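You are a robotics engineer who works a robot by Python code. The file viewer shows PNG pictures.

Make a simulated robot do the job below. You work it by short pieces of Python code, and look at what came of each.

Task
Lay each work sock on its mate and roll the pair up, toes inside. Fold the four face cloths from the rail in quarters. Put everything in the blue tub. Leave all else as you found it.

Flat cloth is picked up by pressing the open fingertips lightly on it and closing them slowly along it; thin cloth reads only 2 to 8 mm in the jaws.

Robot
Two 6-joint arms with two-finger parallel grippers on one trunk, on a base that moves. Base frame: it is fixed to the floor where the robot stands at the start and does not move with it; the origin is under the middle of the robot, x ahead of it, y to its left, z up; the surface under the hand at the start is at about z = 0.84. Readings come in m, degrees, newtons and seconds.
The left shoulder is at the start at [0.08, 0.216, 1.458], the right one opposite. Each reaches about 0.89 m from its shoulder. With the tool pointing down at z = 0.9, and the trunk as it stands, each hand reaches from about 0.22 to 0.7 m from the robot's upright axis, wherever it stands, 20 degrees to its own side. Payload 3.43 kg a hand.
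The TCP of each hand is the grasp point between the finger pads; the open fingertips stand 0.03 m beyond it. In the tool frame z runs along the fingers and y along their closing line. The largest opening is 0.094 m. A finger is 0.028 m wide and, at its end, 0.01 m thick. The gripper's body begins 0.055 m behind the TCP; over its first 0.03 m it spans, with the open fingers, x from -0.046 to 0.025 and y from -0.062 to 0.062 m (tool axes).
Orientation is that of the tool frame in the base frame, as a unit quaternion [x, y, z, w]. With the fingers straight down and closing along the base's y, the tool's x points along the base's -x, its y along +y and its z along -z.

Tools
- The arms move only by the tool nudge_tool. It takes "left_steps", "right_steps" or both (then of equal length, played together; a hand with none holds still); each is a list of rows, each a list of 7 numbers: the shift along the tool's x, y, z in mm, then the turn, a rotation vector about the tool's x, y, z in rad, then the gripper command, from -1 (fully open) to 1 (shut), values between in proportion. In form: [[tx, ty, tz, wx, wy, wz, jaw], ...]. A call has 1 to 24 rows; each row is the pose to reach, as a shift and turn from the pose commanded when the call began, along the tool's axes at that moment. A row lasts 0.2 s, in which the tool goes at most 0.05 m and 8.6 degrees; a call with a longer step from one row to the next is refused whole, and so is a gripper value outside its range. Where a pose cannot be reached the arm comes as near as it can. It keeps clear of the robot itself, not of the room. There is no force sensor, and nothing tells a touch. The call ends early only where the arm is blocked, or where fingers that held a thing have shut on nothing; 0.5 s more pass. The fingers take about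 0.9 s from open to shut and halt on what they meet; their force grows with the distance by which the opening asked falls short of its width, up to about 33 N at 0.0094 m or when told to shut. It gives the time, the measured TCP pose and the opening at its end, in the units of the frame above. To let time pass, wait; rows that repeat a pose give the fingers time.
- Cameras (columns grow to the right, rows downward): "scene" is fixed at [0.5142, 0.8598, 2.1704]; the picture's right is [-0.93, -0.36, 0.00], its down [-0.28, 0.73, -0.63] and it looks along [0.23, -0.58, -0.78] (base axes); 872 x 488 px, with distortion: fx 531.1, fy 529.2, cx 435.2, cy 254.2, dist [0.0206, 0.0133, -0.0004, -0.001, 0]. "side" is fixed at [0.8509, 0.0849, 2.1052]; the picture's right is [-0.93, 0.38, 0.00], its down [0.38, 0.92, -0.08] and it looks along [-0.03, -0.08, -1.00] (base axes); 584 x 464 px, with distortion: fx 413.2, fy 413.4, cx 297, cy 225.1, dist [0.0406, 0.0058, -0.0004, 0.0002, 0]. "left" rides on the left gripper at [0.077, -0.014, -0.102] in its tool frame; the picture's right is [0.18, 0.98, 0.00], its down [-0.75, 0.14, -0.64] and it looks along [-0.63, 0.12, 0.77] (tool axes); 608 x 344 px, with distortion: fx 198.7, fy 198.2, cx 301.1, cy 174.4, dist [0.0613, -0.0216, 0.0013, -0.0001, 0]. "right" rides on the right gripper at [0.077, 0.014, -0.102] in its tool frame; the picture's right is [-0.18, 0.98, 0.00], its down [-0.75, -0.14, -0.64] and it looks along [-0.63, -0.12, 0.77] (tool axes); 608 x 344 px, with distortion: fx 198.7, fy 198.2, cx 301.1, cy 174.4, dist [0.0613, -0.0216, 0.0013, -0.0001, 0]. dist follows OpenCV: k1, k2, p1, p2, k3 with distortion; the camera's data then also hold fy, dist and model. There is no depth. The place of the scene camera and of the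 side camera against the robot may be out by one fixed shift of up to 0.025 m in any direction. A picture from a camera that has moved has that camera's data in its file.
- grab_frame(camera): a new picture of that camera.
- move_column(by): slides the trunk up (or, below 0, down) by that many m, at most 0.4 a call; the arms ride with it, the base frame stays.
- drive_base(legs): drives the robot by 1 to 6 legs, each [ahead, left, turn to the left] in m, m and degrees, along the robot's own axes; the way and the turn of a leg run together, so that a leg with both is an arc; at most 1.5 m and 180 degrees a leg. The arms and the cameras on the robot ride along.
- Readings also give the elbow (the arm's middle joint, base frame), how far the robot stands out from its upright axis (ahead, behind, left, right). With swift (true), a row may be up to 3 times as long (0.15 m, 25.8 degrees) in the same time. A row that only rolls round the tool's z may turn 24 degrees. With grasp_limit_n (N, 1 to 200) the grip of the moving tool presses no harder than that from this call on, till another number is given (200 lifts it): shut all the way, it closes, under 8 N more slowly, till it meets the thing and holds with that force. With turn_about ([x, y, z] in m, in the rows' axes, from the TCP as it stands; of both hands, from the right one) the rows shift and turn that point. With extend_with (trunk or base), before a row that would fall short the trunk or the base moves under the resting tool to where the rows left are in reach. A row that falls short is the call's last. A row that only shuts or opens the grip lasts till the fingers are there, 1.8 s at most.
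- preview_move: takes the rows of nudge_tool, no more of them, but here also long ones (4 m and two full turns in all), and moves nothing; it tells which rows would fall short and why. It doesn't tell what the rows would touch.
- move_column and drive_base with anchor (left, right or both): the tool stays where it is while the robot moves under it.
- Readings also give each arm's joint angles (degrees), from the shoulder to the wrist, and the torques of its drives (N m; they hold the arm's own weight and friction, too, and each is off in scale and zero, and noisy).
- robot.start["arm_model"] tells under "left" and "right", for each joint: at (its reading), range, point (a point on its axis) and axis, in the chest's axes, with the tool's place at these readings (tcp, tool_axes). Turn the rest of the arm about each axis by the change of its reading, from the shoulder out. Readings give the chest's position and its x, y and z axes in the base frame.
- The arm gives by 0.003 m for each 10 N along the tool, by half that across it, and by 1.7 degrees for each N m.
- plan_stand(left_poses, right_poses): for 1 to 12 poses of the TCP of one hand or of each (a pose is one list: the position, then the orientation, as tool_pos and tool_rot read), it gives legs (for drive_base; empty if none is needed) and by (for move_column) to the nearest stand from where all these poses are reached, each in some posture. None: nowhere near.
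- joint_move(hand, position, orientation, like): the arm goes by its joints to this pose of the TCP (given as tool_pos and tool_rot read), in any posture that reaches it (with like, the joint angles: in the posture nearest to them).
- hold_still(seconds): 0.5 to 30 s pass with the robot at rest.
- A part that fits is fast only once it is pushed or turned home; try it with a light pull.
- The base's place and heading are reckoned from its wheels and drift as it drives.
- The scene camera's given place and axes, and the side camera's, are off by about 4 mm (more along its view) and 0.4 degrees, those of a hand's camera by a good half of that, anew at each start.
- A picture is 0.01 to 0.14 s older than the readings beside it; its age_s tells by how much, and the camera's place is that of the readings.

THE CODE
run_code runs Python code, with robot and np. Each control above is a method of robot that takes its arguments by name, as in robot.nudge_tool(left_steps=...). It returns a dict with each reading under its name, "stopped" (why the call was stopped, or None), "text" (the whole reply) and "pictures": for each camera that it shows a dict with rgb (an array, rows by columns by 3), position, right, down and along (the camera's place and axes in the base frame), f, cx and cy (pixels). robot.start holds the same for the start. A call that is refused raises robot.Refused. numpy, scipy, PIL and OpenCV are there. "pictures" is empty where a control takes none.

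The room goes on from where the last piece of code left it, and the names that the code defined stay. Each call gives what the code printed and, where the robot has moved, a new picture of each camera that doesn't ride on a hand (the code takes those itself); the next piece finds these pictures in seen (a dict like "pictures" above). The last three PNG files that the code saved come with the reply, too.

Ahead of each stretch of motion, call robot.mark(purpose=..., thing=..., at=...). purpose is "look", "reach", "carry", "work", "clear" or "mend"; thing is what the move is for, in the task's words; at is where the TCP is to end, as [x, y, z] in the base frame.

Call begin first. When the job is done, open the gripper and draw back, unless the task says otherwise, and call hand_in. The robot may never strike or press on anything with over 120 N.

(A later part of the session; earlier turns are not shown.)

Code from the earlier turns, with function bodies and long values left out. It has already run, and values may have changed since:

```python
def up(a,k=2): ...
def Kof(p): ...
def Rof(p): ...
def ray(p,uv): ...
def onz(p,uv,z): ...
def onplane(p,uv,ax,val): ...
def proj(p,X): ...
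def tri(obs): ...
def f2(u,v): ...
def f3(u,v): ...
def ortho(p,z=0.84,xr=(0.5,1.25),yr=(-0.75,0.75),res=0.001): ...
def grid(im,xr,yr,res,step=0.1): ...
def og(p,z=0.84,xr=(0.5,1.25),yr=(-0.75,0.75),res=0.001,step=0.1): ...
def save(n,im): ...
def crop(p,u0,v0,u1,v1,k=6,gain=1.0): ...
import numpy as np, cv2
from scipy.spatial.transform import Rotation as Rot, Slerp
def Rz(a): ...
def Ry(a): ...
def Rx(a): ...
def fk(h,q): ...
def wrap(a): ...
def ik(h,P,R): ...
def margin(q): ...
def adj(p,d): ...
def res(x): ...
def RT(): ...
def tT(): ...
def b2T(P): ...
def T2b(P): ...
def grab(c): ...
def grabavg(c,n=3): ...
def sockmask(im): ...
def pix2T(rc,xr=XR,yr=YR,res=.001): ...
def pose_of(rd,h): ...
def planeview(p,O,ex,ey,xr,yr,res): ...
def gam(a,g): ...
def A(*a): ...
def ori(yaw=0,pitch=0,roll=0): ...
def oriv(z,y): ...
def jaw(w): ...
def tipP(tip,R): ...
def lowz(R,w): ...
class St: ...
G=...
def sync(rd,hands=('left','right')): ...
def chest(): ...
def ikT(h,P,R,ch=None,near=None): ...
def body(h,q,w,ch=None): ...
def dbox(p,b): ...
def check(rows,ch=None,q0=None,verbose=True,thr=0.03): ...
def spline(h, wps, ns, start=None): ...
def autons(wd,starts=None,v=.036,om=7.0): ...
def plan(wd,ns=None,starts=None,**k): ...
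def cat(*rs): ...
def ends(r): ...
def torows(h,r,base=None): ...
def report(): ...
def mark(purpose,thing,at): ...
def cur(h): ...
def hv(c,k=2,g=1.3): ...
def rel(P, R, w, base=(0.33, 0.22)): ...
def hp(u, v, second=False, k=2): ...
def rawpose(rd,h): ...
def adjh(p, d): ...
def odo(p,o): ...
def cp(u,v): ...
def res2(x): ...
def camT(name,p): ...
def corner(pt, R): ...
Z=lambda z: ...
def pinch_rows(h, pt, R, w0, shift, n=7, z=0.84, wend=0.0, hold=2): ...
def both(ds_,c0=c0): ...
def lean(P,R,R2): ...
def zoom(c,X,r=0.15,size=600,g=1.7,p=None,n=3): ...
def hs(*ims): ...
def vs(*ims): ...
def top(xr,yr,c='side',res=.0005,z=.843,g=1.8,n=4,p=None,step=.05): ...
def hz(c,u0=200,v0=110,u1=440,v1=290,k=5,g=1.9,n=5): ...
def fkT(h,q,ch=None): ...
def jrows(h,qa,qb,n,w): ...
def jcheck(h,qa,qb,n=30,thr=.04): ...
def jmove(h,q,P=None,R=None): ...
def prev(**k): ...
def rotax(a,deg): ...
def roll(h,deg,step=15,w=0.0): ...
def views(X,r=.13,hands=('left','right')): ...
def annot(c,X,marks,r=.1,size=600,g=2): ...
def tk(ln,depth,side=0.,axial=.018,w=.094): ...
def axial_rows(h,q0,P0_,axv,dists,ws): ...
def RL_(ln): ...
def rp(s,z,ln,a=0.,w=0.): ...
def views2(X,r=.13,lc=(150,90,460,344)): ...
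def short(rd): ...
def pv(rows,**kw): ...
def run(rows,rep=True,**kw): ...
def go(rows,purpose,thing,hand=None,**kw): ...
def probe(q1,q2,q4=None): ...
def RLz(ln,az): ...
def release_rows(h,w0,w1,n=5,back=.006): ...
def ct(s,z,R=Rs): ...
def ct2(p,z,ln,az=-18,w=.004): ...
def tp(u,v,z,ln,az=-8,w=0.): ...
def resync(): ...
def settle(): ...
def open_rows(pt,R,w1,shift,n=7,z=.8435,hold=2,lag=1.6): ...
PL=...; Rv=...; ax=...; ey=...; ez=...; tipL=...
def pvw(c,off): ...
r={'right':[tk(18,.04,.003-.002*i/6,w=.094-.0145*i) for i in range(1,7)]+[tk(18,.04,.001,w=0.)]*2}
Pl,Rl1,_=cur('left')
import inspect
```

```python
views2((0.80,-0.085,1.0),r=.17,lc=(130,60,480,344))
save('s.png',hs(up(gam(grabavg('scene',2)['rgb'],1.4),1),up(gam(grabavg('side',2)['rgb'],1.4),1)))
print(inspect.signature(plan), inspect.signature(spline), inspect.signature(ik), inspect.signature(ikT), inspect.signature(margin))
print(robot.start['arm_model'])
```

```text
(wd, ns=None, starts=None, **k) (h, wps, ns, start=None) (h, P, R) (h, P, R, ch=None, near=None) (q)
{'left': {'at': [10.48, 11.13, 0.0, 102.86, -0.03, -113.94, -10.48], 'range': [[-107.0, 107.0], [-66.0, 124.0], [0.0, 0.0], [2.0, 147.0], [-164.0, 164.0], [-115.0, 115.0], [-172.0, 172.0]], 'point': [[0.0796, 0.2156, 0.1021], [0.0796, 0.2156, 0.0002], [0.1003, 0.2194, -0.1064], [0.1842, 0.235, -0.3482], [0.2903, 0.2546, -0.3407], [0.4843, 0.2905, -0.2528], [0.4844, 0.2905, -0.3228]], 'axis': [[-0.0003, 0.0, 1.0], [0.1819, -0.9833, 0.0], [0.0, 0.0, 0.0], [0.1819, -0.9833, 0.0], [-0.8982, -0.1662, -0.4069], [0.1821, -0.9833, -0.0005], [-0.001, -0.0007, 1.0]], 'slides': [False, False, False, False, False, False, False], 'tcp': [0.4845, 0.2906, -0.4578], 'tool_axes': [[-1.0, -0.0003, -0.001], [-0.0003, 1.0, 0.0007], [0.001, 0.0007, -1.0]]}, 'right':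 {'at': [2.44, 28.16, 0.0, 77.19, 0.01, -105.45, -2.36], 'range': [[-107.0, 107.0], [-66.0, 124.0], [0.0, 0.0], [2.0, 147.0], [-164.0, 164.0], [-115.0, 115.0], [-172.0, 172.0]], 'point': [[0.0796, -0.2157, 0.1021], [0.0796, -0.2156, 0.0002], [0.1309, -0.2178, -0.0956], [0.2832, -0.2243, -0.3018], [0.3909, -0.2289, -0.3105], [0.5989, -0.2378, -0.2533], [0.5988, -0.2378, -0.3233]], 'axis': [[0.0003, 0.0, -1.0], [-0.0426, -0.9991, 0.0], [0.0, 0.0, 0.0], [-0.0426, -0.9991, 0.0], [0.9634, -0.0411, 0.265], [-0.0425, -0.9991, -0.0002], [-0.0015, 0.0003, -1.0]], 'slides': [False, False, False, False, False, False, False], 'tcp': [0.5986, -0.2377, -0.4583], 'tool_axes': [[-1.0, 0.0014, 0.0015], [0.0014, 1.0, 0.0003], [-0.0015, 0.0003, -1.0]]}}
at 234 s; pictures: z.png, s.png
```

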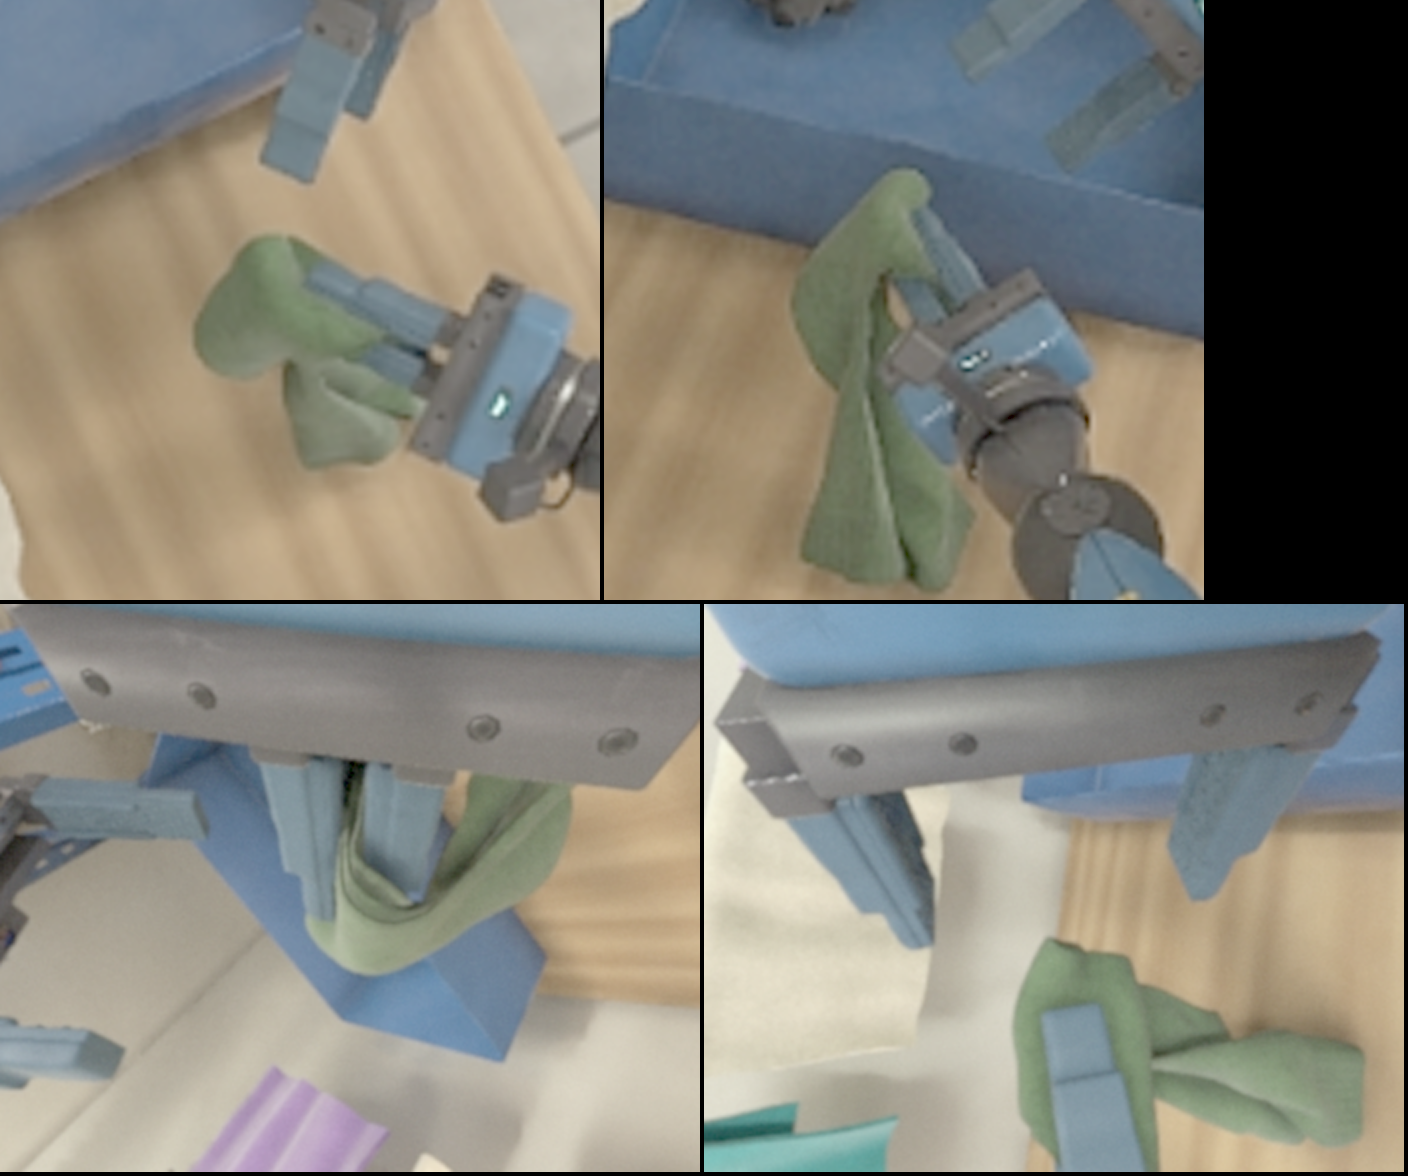

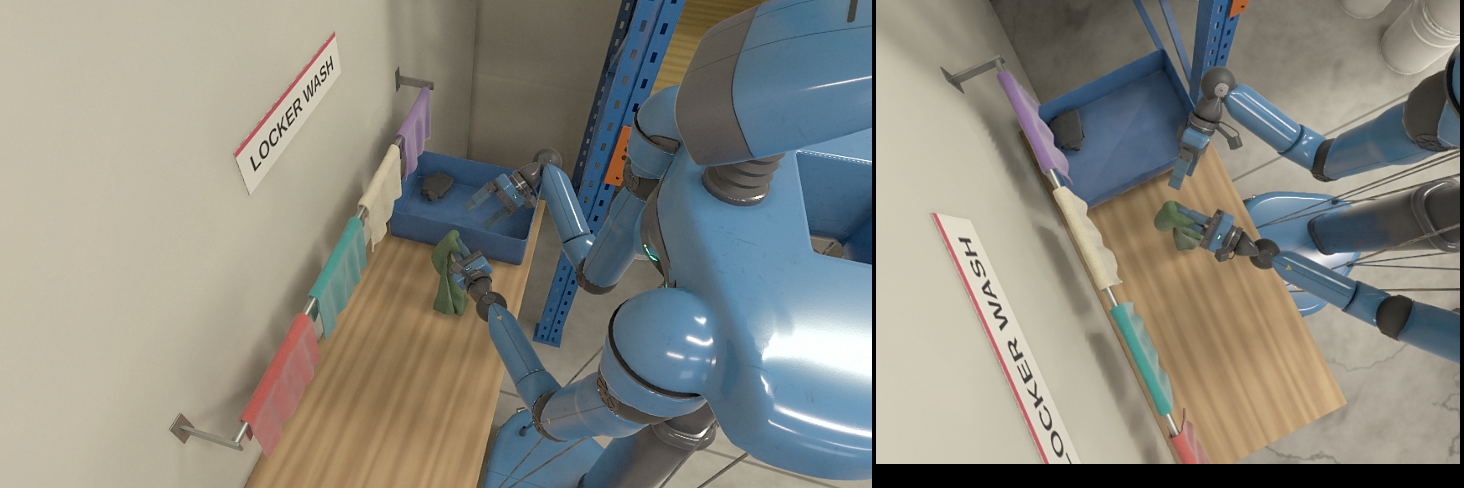

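```python
mark('mend','green work socks',cur('left')[0])
roll('left',-121,step=15)
views2((0.80,-0.085,1.0),r=.17,lc=(130,60,480,344))
```

```text
left tip [ 0.8003 -0.0815  1.064 ] err mm [ 0.7 -0.4  0.5] deg 0.5 open 0.0103 q [-53.1, 9.6, 0.0, 75.8, -28.4, -0.8, -4.1] tq [0.85, 12.79, 0.63, 7.83, -0.14, 0.9, 0.23]
right tip [ 0.7635 -0.1432  1.1066] err mm [0.4 0.  0.4] deg 0.2 open 0.094 q [53.2, -0.3, 0.0, 115.3, 59.7, -106.4, 25.2] tq [-0.02, 10.07, 0.85, 7.78, 1.25, 0.35, 0.16]
t 236.5 chest [0.333 0.219 1.5  ] stopped None
at 239 s; pictures: scene, side, z.png
```

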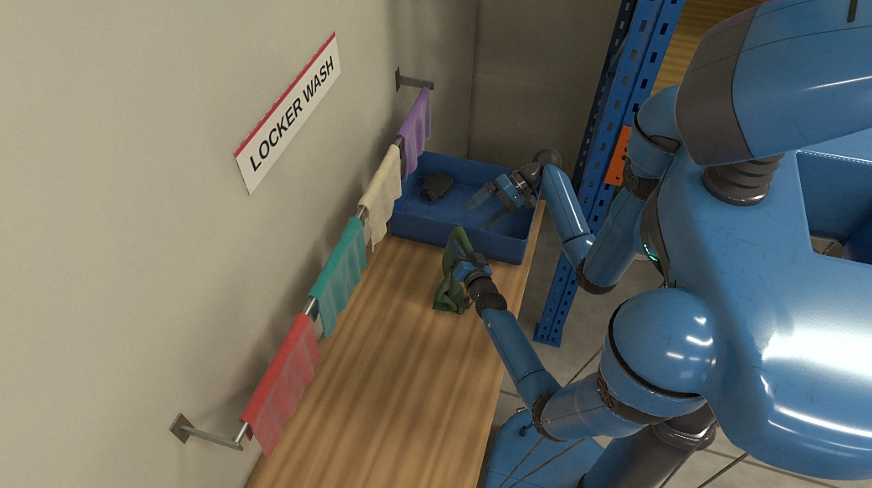

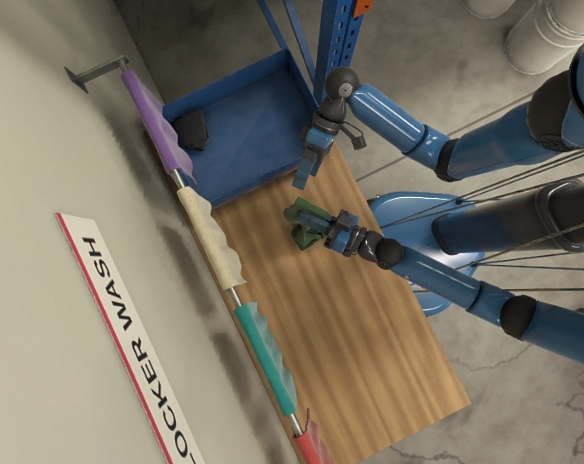

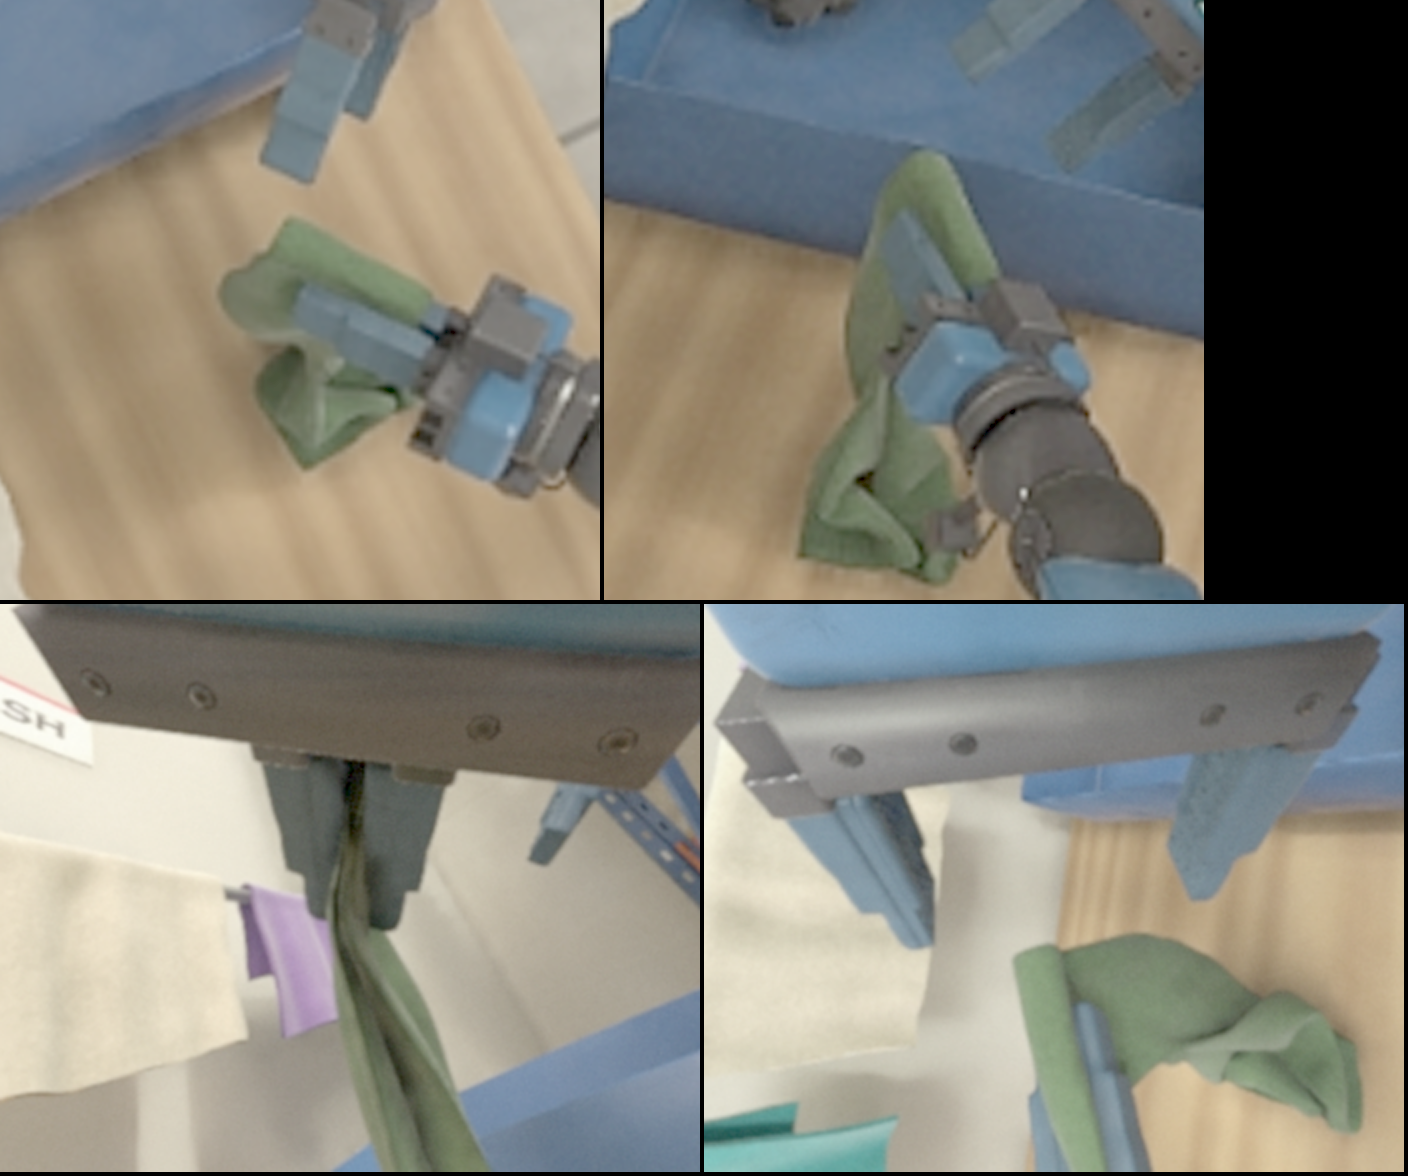

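```python
def tipof(P,R): return P+.03*R[:,2]
qn=np.array([-53.1,9.6,0,75.8,-28.4,-.8,-4.1])
for q in [(-53,9.6,0,83,0,0,168),(-53,14,0,78,0,0,168),(-48,60,0,40,0,-100,-32),(-48,62,0,40,0,-102,-32),(-50,58,0,48,0,-106,-32)]:
    P,R=fkT('left',np.array(q,float));print(q,tipof(P,R).round(3),R[:,2].round(3))
print(ikT('left',*fkT('left',np.array((-50,58,0,48,0,-106,-32.))),near=qn))
print(tipL,ax,ey,ez,Rv)
```

```text
(-53, 9.6, 0, 83, 0, 0, 168) [ 0.804 -0.087  1.137] [ 0.599 -0.8    0.045]
(-53, 14, 0, 78, 0, 0, 168) [ 0.82  -0.108  1.14 ] [ 0.599 -0.8    0.035]
(-48, 60, 0, 40, 0, -100, -32) [ 0.848 -0.051  1.135] [-0.  0. -1.]
(-48, 62, 0, 40, 0, -102, -32) [ 0.851 -0.055  1.157] [-0.  0. -1.]
(-50, 58, 0, 48, 0, -106, -32) [ 0.825 -0.059  1.156] [-0.  0. -1.]
[ -49.9988   58.0089    0.       47.9815   -0.0006 -105.9905  -32.0011]
[ 0.7995 -0.0813  1.0637] [ 0.5971 -0.7974 -0.0873] [ 0.8005  0.5994 -0.    ] [ 0.0523 -0.0699  0.9962] [[-0.5971  0.8005 -0.0523]
 [ 0.7974  0.5994  0.0699]
 [ 0.0873  0.     -0.9962]]
at 239 s; pictures: none, as the robot has not moved
```

```python
def blend(h,qa,qb,ta,tb,n,w,tipf=lambda s:s):
    out=[]
    for s in np.linspace(0,1,n+1)[1:]:
        R=fkT(h,qa+(qb-qa)*s)[1];out.append((tipP(ta+(tb-ta)*tipf(s),R),R,w))
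    return out
qa=np.array([-48,56,0,50,0,-106,0.]);qb=qa.copy();qb[6]=150
qc=np.array([-53,9.6,0,83,0,0,166.])
t0=tipof(*cur('left')[:2]);ta=tipof(*fkT('left',qa));tc=tipof(*fkT('left',qc));print(t0,ta,tc)
r1=blend('left',qn,qa,t0,ta,12,0.,lambda s:np.sin(s*np.pi/2))
r3=blend('left',qb,qc,ta,tc,12,0.,lambda s:s*s)
Pa,Ra,_=r1[-1]
r2=[(Pa,Ra@Rz(-150*i/8),0.) for i in range(1,9)]
print(np.degrees(Rot.from_matrix(r2[-1][1].T@fkT('left',qb)[1]).magnitude()))
q=qn
for P,R,w in r1+r2+r3:
    q=ikT('left',P,R,near=q);print(np.round(q,0),tipof(P,R).round(3))
rr=r1+r2+r3
print([round(np.degrees(Rot.from_matrix(a[1].T@b[1]).magnitude()),1) for a,b in zip(rr,rr[1:])])
print(pv({'left':r1+r2}))
```

```text
[ 0.7995 -0.0813  1.0637] [ 0.8382 -0.0404  1.1451] [ 0.8038 -0.087   1.137 ]
5.6609164496259036e-15
[-55.   9.   0.  83. -25. -15.  -5.] [ 0.805 -0.076  1.074]
[-55.  10.   0.  88. -22. -28.  -5.] [ 0.81  -0.071  1.085]
[-56.  12.   0.  91. -21. -41.  -5.] [ 0.814 -0.066  1.095]
[-56.  15.   0.  93. -19. -53.  -4.] [ 0.819 -0.061  1.104]
[-55.  19.   0.  93. -17. -64.  -4.] [ 0.823 -0.056  1.113]
[-55.  24.   0.  92. -15. -74.  -3.] [ 0.827 -0.052  1.121]
[-54.  29.   0.  89. -13. -83.  -3.] [ 0.83  -0.049  1.128]
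[-52.  33.   0.  85. -10. -91.  -2.] [ 0.833 -0.046  1.134]
[-51.  39.   0.  79.  -8. -97.  -1.] [ 0.835 -0.043  1.139]
[ -50.   44.    0.   72.   -5. -102.   -1.] [ 0.837 -0.042  1.142]
[ -49.   49.    0.   63.   -2. -105.   -0.] [ 0.838 -0.041  1.144]
[ -48.   56.    0.   50.   -0. -106.   -0.] [ 0.838 -0.04   1.145]
[ -48.   56.    0.   50.   -0. -106.   19.] [ 0.838 -0.04   1.145]
[ -48.   56.    0.   50.   -0. -106.   37.] [ 0.838 -0.04   1.145]
[ -48.   56.    0.   50.   -0. -106.   56.] [ 0.838 -0.04   1.145]
[ -48.   56.    0.   50.   -0. -106.   75.] [ 0.838 -0.04   1.145]
[ -48.   56.    0.   50.   -0. -106.   94.] [ 0.838 -0.04   1.145]
[ -48.   56.    0.   50.   -0. -106.  112.] [ 0.838 -0.04   1.145]
[ -48.   56.    0.   50.   -0. -106.  131.] [ 0.838 -0.04   1.145]
[ -48.   56.    0.   50.   -0. -106.  150.] [ 0.838 -0.04   1.145]
[ -48.   49.    0.   64.    0. -105.  151.] [ 0.838 -0.041  1.145]
[ -48.   43.    0.   74.    0. -101.  152.] [ 0.837 -0.042  1.145]
[-48.  38.   0.  82.   0. -96. 153.] [ 0.836 -0.043  1.145]
[-48.  32.   0.  88.   1. -90. 154.] [ 0.834 -0.046  1.144]
[-49.  28.   0.  93.   1. -82. 155.] [ 0.832 -0.048  1.144]
[-49.  23.   0.  97.   1. -73. 156.] [ 0.83  -0.052  1.143]
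[-49.  19.   0.  98.   2. -63. 158.] [ 0.827 -0.056  1.142]
[-50.  15.   0.  99.   2. -52. 159.] [ 0.823 -0.061  1.142]
[-50.  12.   0.  97.   2. -40. 160.] [ 0.819 -0.067  1.141]
[-51.  10.   0.  94.   2. -27. 161.] [ 0.814 -0.073  1.139]
[-52.   9.   0.  89.   2. -14. 162.] [ 0.809 -0.08   1.138]
[-53.  10.   0.  83. -63.   0. 225.] [ 0.804 -0.087  1.137]
[np.float64(8.0), np.float64(7.9), np.float64(7.9), np.float64(7.8), np.float64(7.7), np.float64(7.7), np.float64(7.6), np.float64(7.6), np.float64(7.5), np.float64(7.5), np.float64(7.4), np.float64(18.7), np.float64(18.8), np.float64(18.8), np.float64(18.7), np.float64(18.7), np.float64(18.8), np.float64(18.7), np.float64(18.8), np.float64(7.8), np.float64(7.8), np.float64(7.8), np.float64(7.8), np.float64(7.8), np.float64(7.8), np.float64(7.8), np.float64(7.8), np.float64(7.8), np.float64(7.8), np.float64(7.8), np.float64(7.8)]
PREVIEW left hand would fall short: row 20 (row 20: the arm would meet the robot's body; short by 0.0 m and 312.0 degrees; another posture of the arm reaches the last pose; with extend_with the robot looks for a place from which the rows are in reach)
False
at 243 s; pictures: scene, side
```

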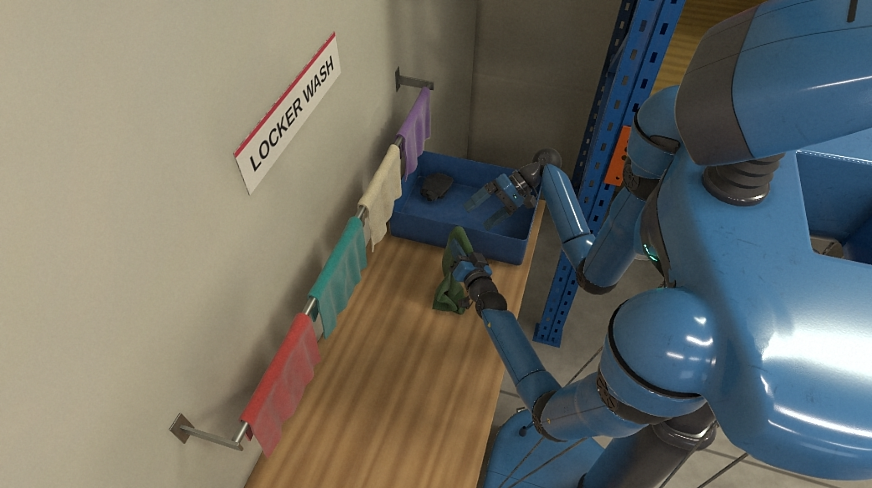

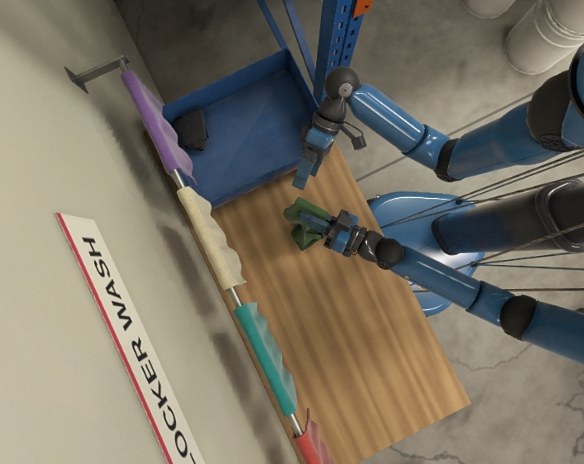

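```python
if pv({'left':r1}):
    mark('mend','green work socks',r3[-1][0])
    ok=run({'left':r1},rep=False)
    if ok: ok=roll('left',-150,step=19)
    if ok: ok=pv({'left':r3}) and run({'left':r3})
    print(ok)
    views2((0.80,-0.085,1.05),r=.2,lc=(130,60,480,344))
```

```text
left tip [ 0.8394 -0.0405  1.1454] err mm [ 1.3 -0.2  0.3] deg 0.7 open 0.0103 q [-47.9, 56.6, 0.0, 49.0, 0.0, -106.0, 150.6] tq [1.14, 24.41, 0.97, 6.0, 0.03, -0.05, 0.22]
right tip [ 0.7635 -0.1432  1.1066] err mm [0.4 0.  0.4] deg 0.2 open 0.094 q [53.2, -0.3, 0.0, 115.3, 59.7, -106.4, 25.2] tq [-0.37, 10.39, 0.25, 7.67, 1.28, 0.35, 0.1]
t 252.1 chest [0.334 0.219 1.5  ] stopped None
left tip [ 0.8049 -0.0875  1.1372] err mm [ 1.  -0.6  0.3] deg 0.2 open 0.0103 q [-53.0, 9.7, 0.0, 83.1, -5.0, -0.4, 170.9] tq [0.29, 13.78, 0.58, 7.91, -0.07, 0.94, 0.05]
right tip [ 0.7631 -0.1437  1.1066] err mm [-0.  -0.4  0.4] deg 0.2 open 0.094 q [53.4, -0.3, 0.0, 115.3, 59.7, -106.5, 25.2] tq [-0.36, 10.2, 0.65, 7.21, 1.35, 0.33, 0.11]
t 255.1 chest [0.334 0.218 1.5  ] stopped None
True
at 257 s; pictures: scene, side, z.png
```

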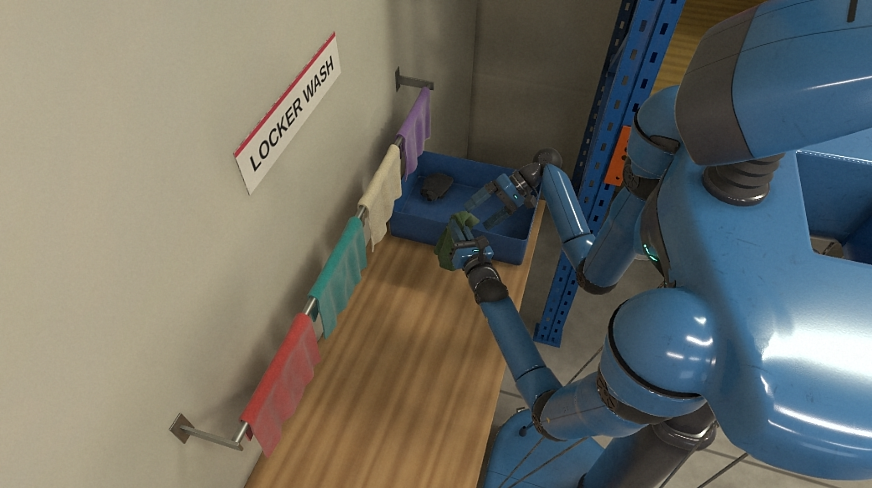

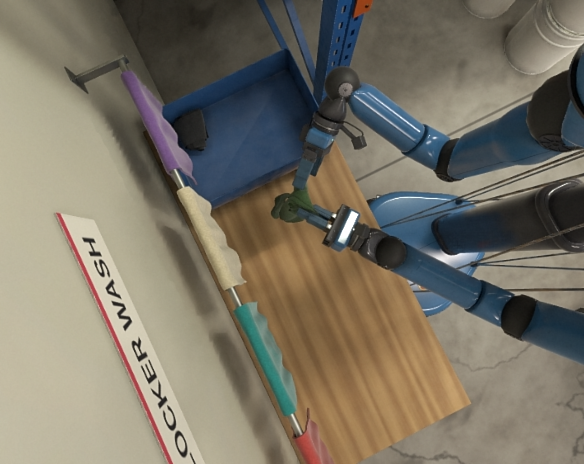

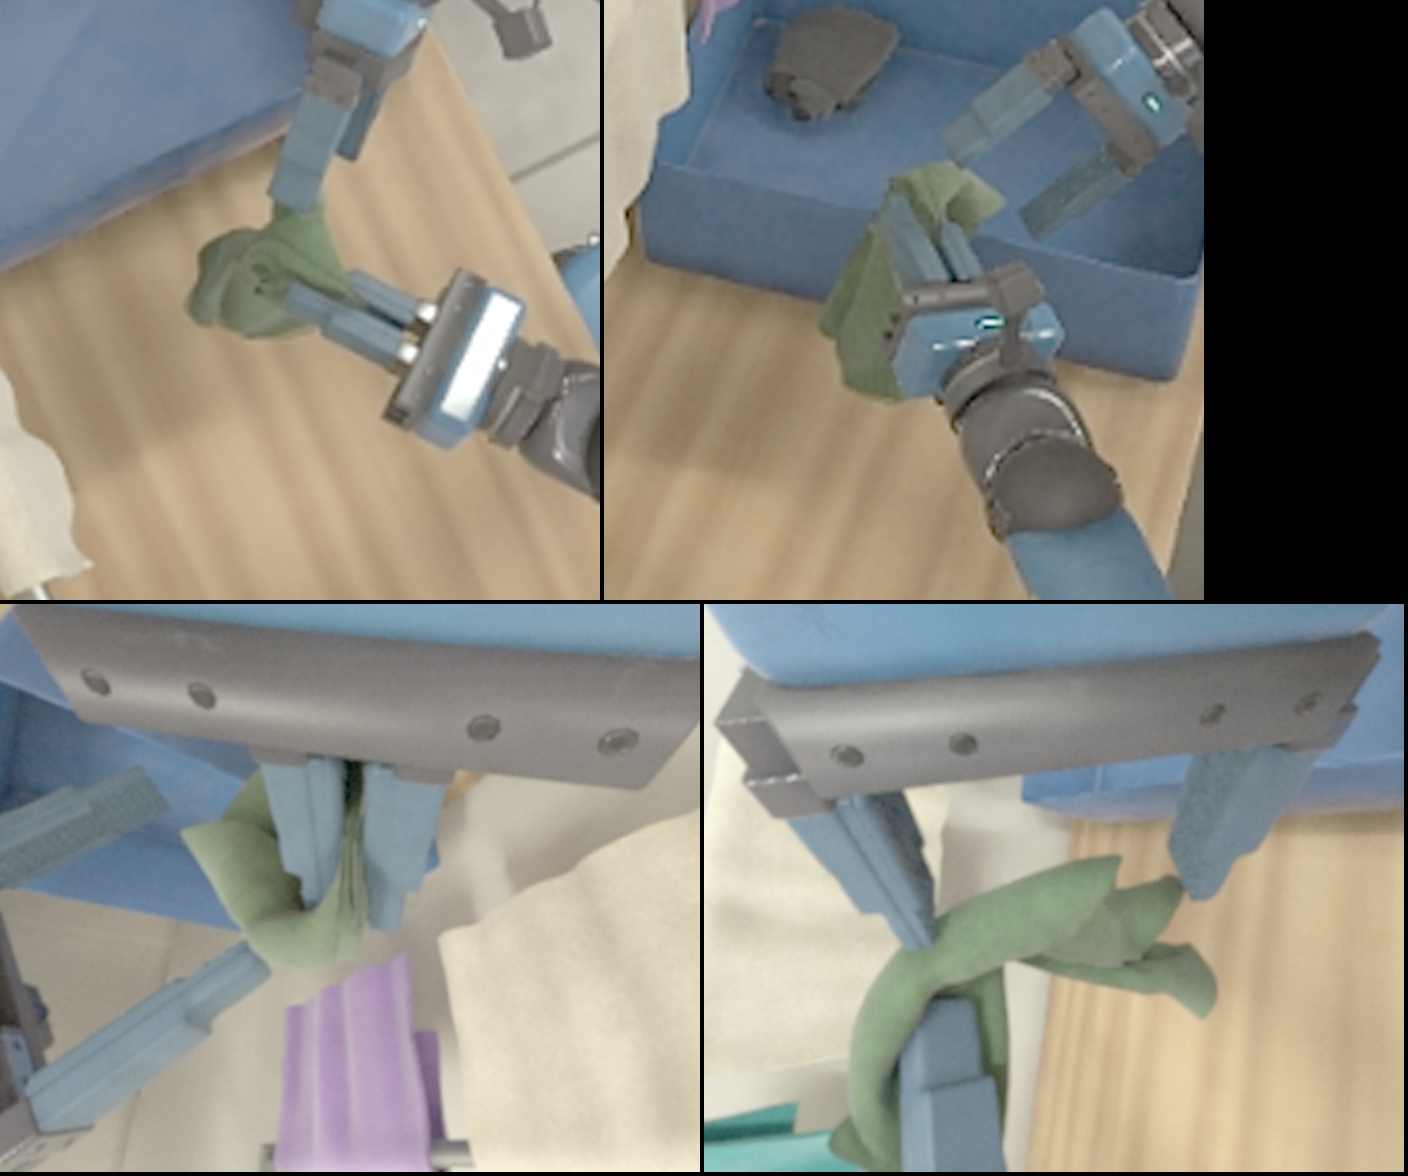

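```python
mark('mend','green work socks',cur('left')[0])
roll('left',-162,step=15)
views2((0.80,-0.085,1.03),r=.2,lc=(130,60,480,344))
```

```text
left tip [ 0.8058 -0.087   1.137 ] err mm [ 1.9 -0.1 -0.1] deg 121.5 open 0.0103 q [-53.0, 9.8, 0.0, 82.6, 33.0, 0.5, 173.5] tq [0.07, 14.07, 1.26, 7.34, -0.09, 0.88, 0.2]
right tip [ 0.7629 -0.1435  1.1067] err mm [-0.2 -0.2  0.5] deg 0.3 open 0.094 q [53.4, -0.3, 0.0, 115.3, 59.8, -106.5, 25.2] tq [-0.96, 9.89, 0.96, 7.09, 1.21, 0.34, 0.06]
t 258.7 chest [0.333 0.219 1.5  ] stopped None
at 259 s; pictures: scene, side, z.png
```

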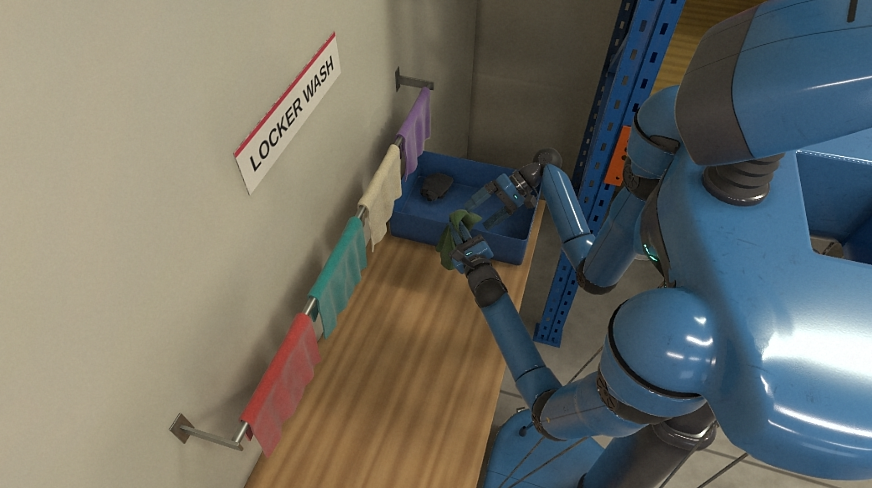

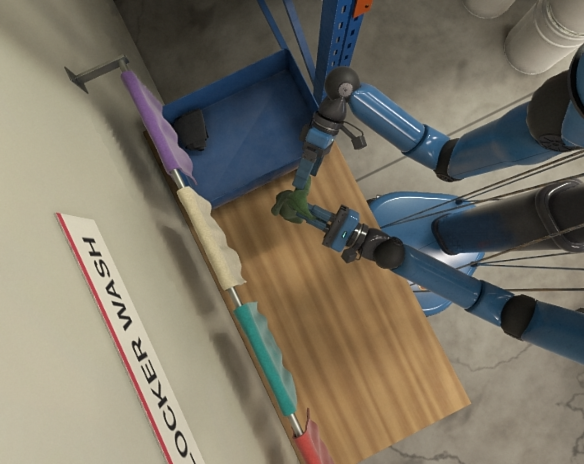

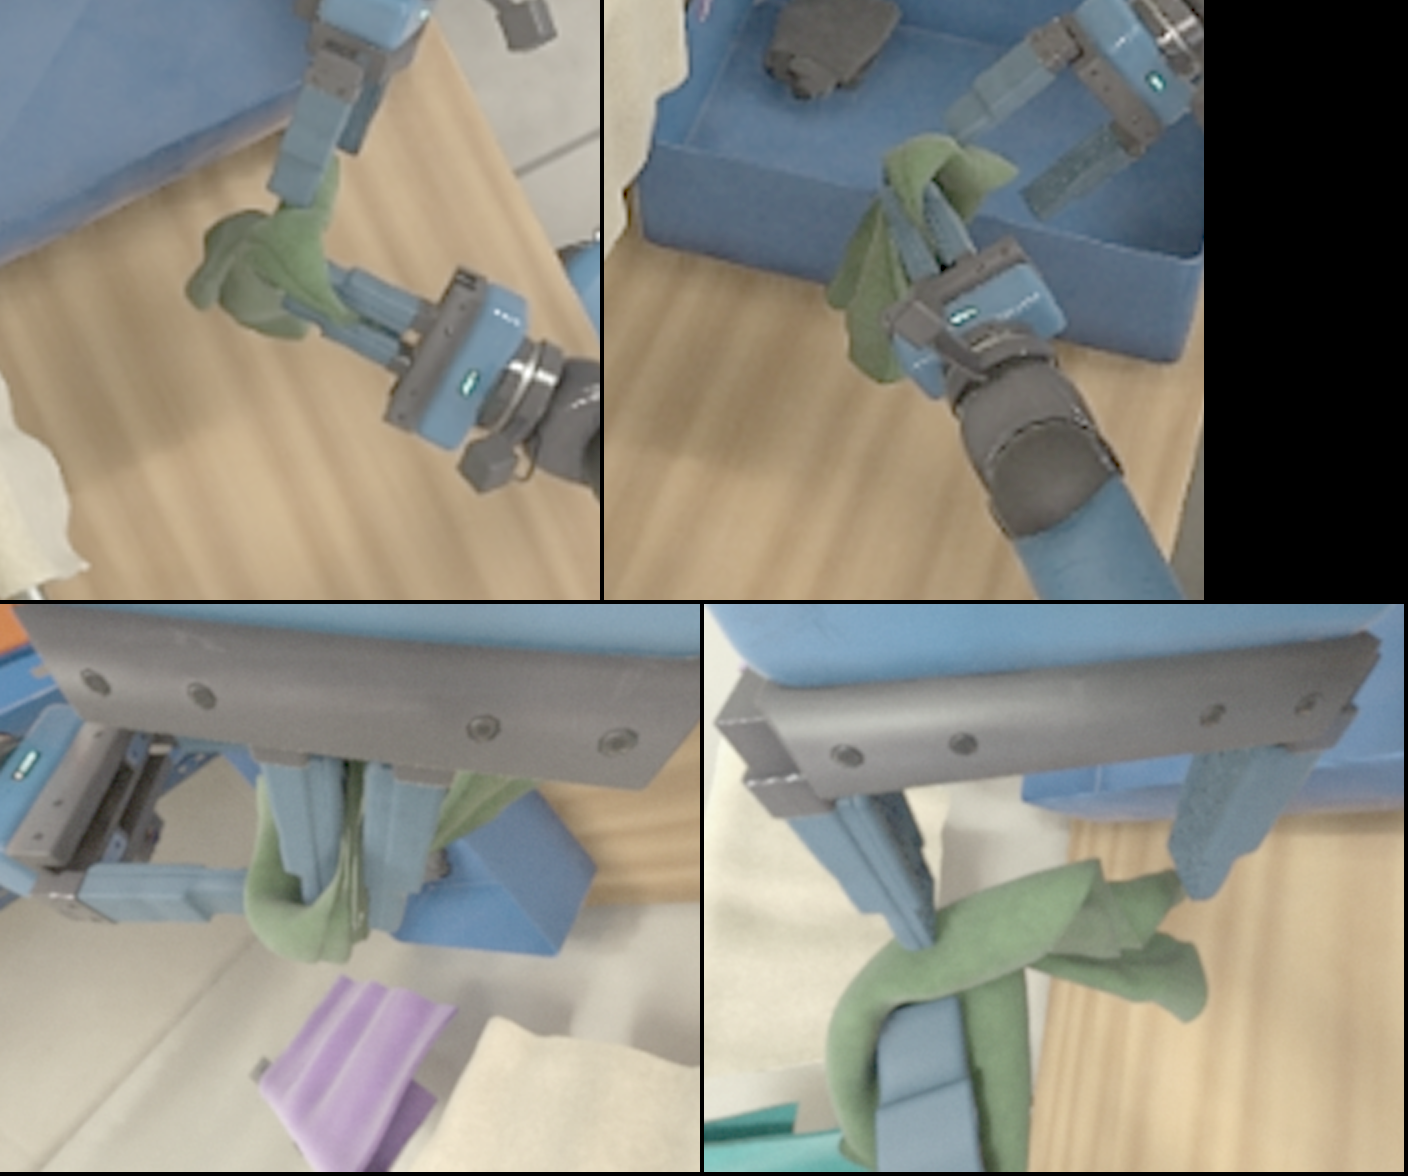

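```python
print(G.log[-1][:700])
sync(G.rd,['left'])
q4=np.array([-53,9.6,0,83,160,0,168.])
mark('mend','green work socks',fkT('left',q4)[0])
rd=jmove('left',q4)
views2((0.80,-0.085,1.03),r=.2,lc=(130,60,480,344))
```

```text
t: 258.7
left_tool_pos: [0.7859, -0.0081, 1.1355]
left_tool_rot: [0.677, -0.133, 0.574, 0.442]
left_opening: 0.0103
left_joint angles: [-53.0, 9.8, 0.0, 82.6, 33.0, 0.5, 173.5]
left_joint torques: [0.07, 14.07, 1.26, 7.34, -0.09, 0.88, 0.2]
left_elbow: [0.441, 0.387, 1.149]
left hand out of reach, approached as far as the arm can: row 3 (row 3: the arm can't take that pose from this posture; short by 0.001 m and 4.0 degrees)
right_tool_pos: [0.7492, -0.1075, 1.1234]
right_tool_rot: [0.383, 0.795, 0.442, 0.161]
right_opening: 0.094
right_joint angles: [53.4, -0.3, 0.0, 115.3, 59.8, -106.5, 25.2]
right_joint torques: [-0.96, 9.89, 0.96, 7.09, 1.21, 0.34, 0.06]
right_elbow: [0.43, 0.004, 1.137]
Traceback (most recent call last):
  File "code80", line 5, in <module>
    rd=jmove('left',q4)
  File "code22", line 16, in jmove
    rd=robot.joint_move(hand=h,position=[float(x) for x in T2b(P)],orientation=[float(x) for x in Rot.from_matrix(RT().T@R).as_quat()],like=[float(x) for x in q])
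Refused: it found no way there; nothing moved
at 259 s; pictures: scene, side
```

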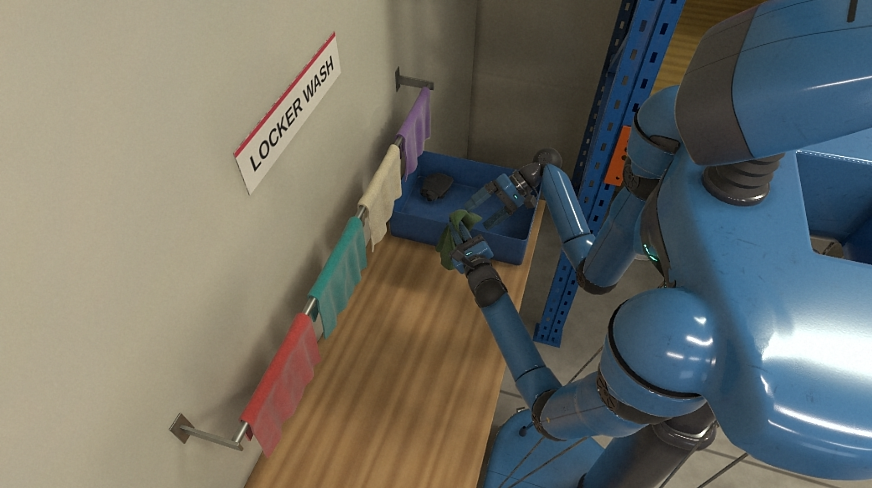

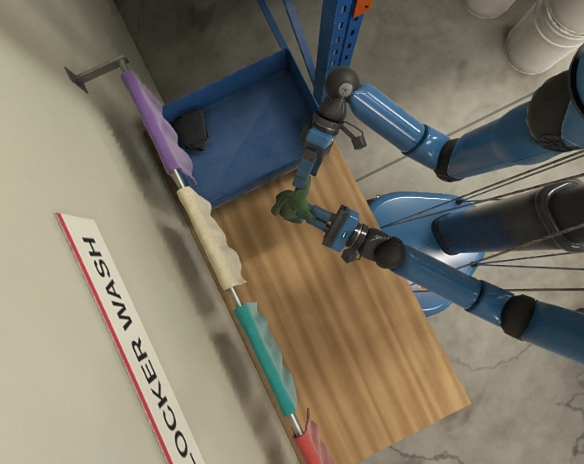

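```python
qs=np.array([-53.0,9.8,0,82.6,33.0,.5,171])
P,R,_=cur('left')
ra=[(P,R@Rz(-8*i),0.) for i in range(1,16)]
print(pv({'left':ra}))
rb=[]
for s in np.linspace(0,1,17)[1:]:
    q=qs+(q4-qs)*s;q[5]=8*np.sin(np.pi*s);q[6]=171-3*s-6*np.sin(np.pi*s);R_=fkT('left',q)[1];rb.append((tipP(tc,R_),R_,0.))
print(pv({'left':rb}))
rc=[]
for s in np.linspace(0,1,17)[1:]:
    q=qs+(q4-qs)*s;q[5]=8*np.sin(np.pi*s);q[6]=171-3*s-6*np.sin(np.pi*s);rc.append((*fkT('left',q),0.))
print(pv({'left':rc}))
for r in (rb,rc): print([round(np.degrees(Rot.from_matrix(a[1].T@b[1]).magnitude()),1) for a,b in zip([(P,R)]+r,r)])
```

```text
True
PREVIEW left hand would fall short: row 7, 8, 9, 10 (row 7: the arm would meet the robot's body; short by 0.001 m and 9.0 degrees; another posture of the arm reaches the last pose; with extend_with the robot looks for a place from which the rows are in reach)
False
True
[np.float64(4.2), np.float64(6.8), np.float64(6.9), np.float64(7.0), np.float64(7.1), np.float64(7.2), np.float64(7.4), np.float64(7.6), np.float64(7.9), np.float64(8.1), np.float64(8.3), np.float64(8.6), np.float64(8.7), np.float64(8.9), np.float64(9.0), np.float64(9.1)]
[np.float64(4.2), np.float64(6.8), np.float64(6.9), np.float64(7.0), np.float64(7.1), np.float64(7.2), np.float64(7.4), np.float64(7.6), np.float64(7.9), np.float64(8.1), np.float64(8.3), np.float64(8.6), np.float64(8.7), np.float64(8.9), np.float64(9.0), np.float64(9.1)]
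at 259 s; pictures: scene, side
```

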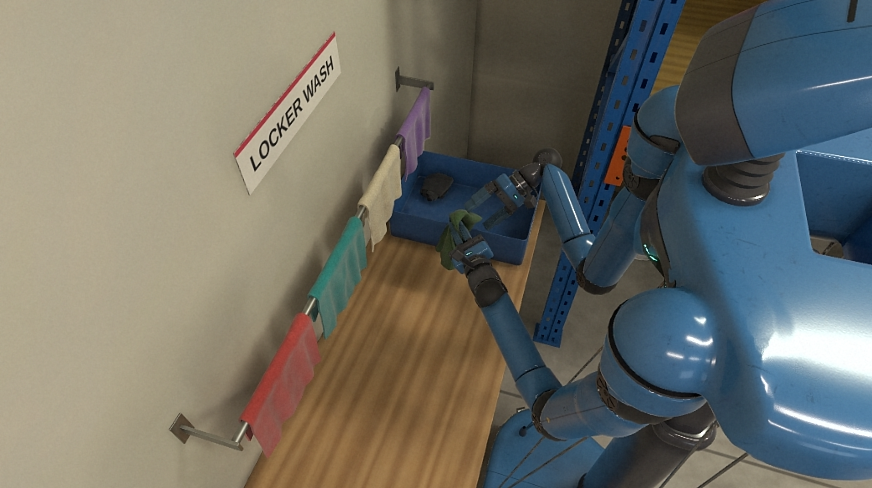

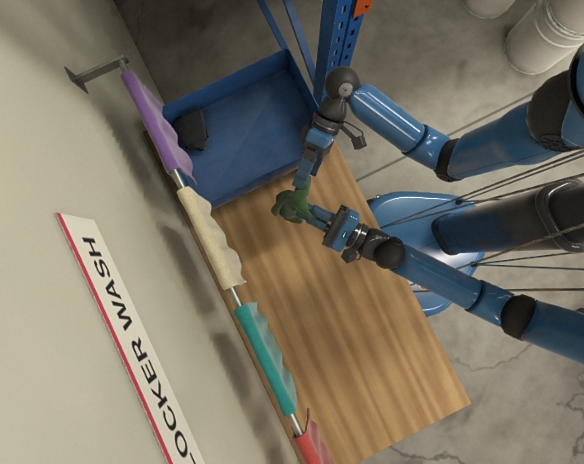

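```python
mark('mend','green work socks',cur('left')[0])
roll('left',-120,step=8)
print([l for l in G.log[-1].split('\n') if 'short' in l])
views2((0.80,-0.085,1.03),r=.2,lc=(130,60,480,344))
```

```text
left tip [ 0.806  -0.0869  1.1366] err mm [ 0.3  0.2 -0.3] deg 0.3 open 0.01 q [-52.8, 9.8, 0.0, 82.6, 153.0, -0.3, 173.5] tq [1.22, 14.01, 0.76, 7.84, 0.07, -1.4, 0.17]
right tip [ 0.763  -0.1436  1.1067] err mm [-0.1 -0.3  0.5] deg 0.3 open 0.094 q [53.4, -0.3, 0.0, 115.3, 59.8, -106.5, 25.2] tq [-0.24, 10.58, 0.37, 7.72, 1.23, 0.35, 0.09]
t 262.6 chest [0.333 0.219 1.5  ] stopped None
[]
at 264 s; pictures: scene, side, z.png
```

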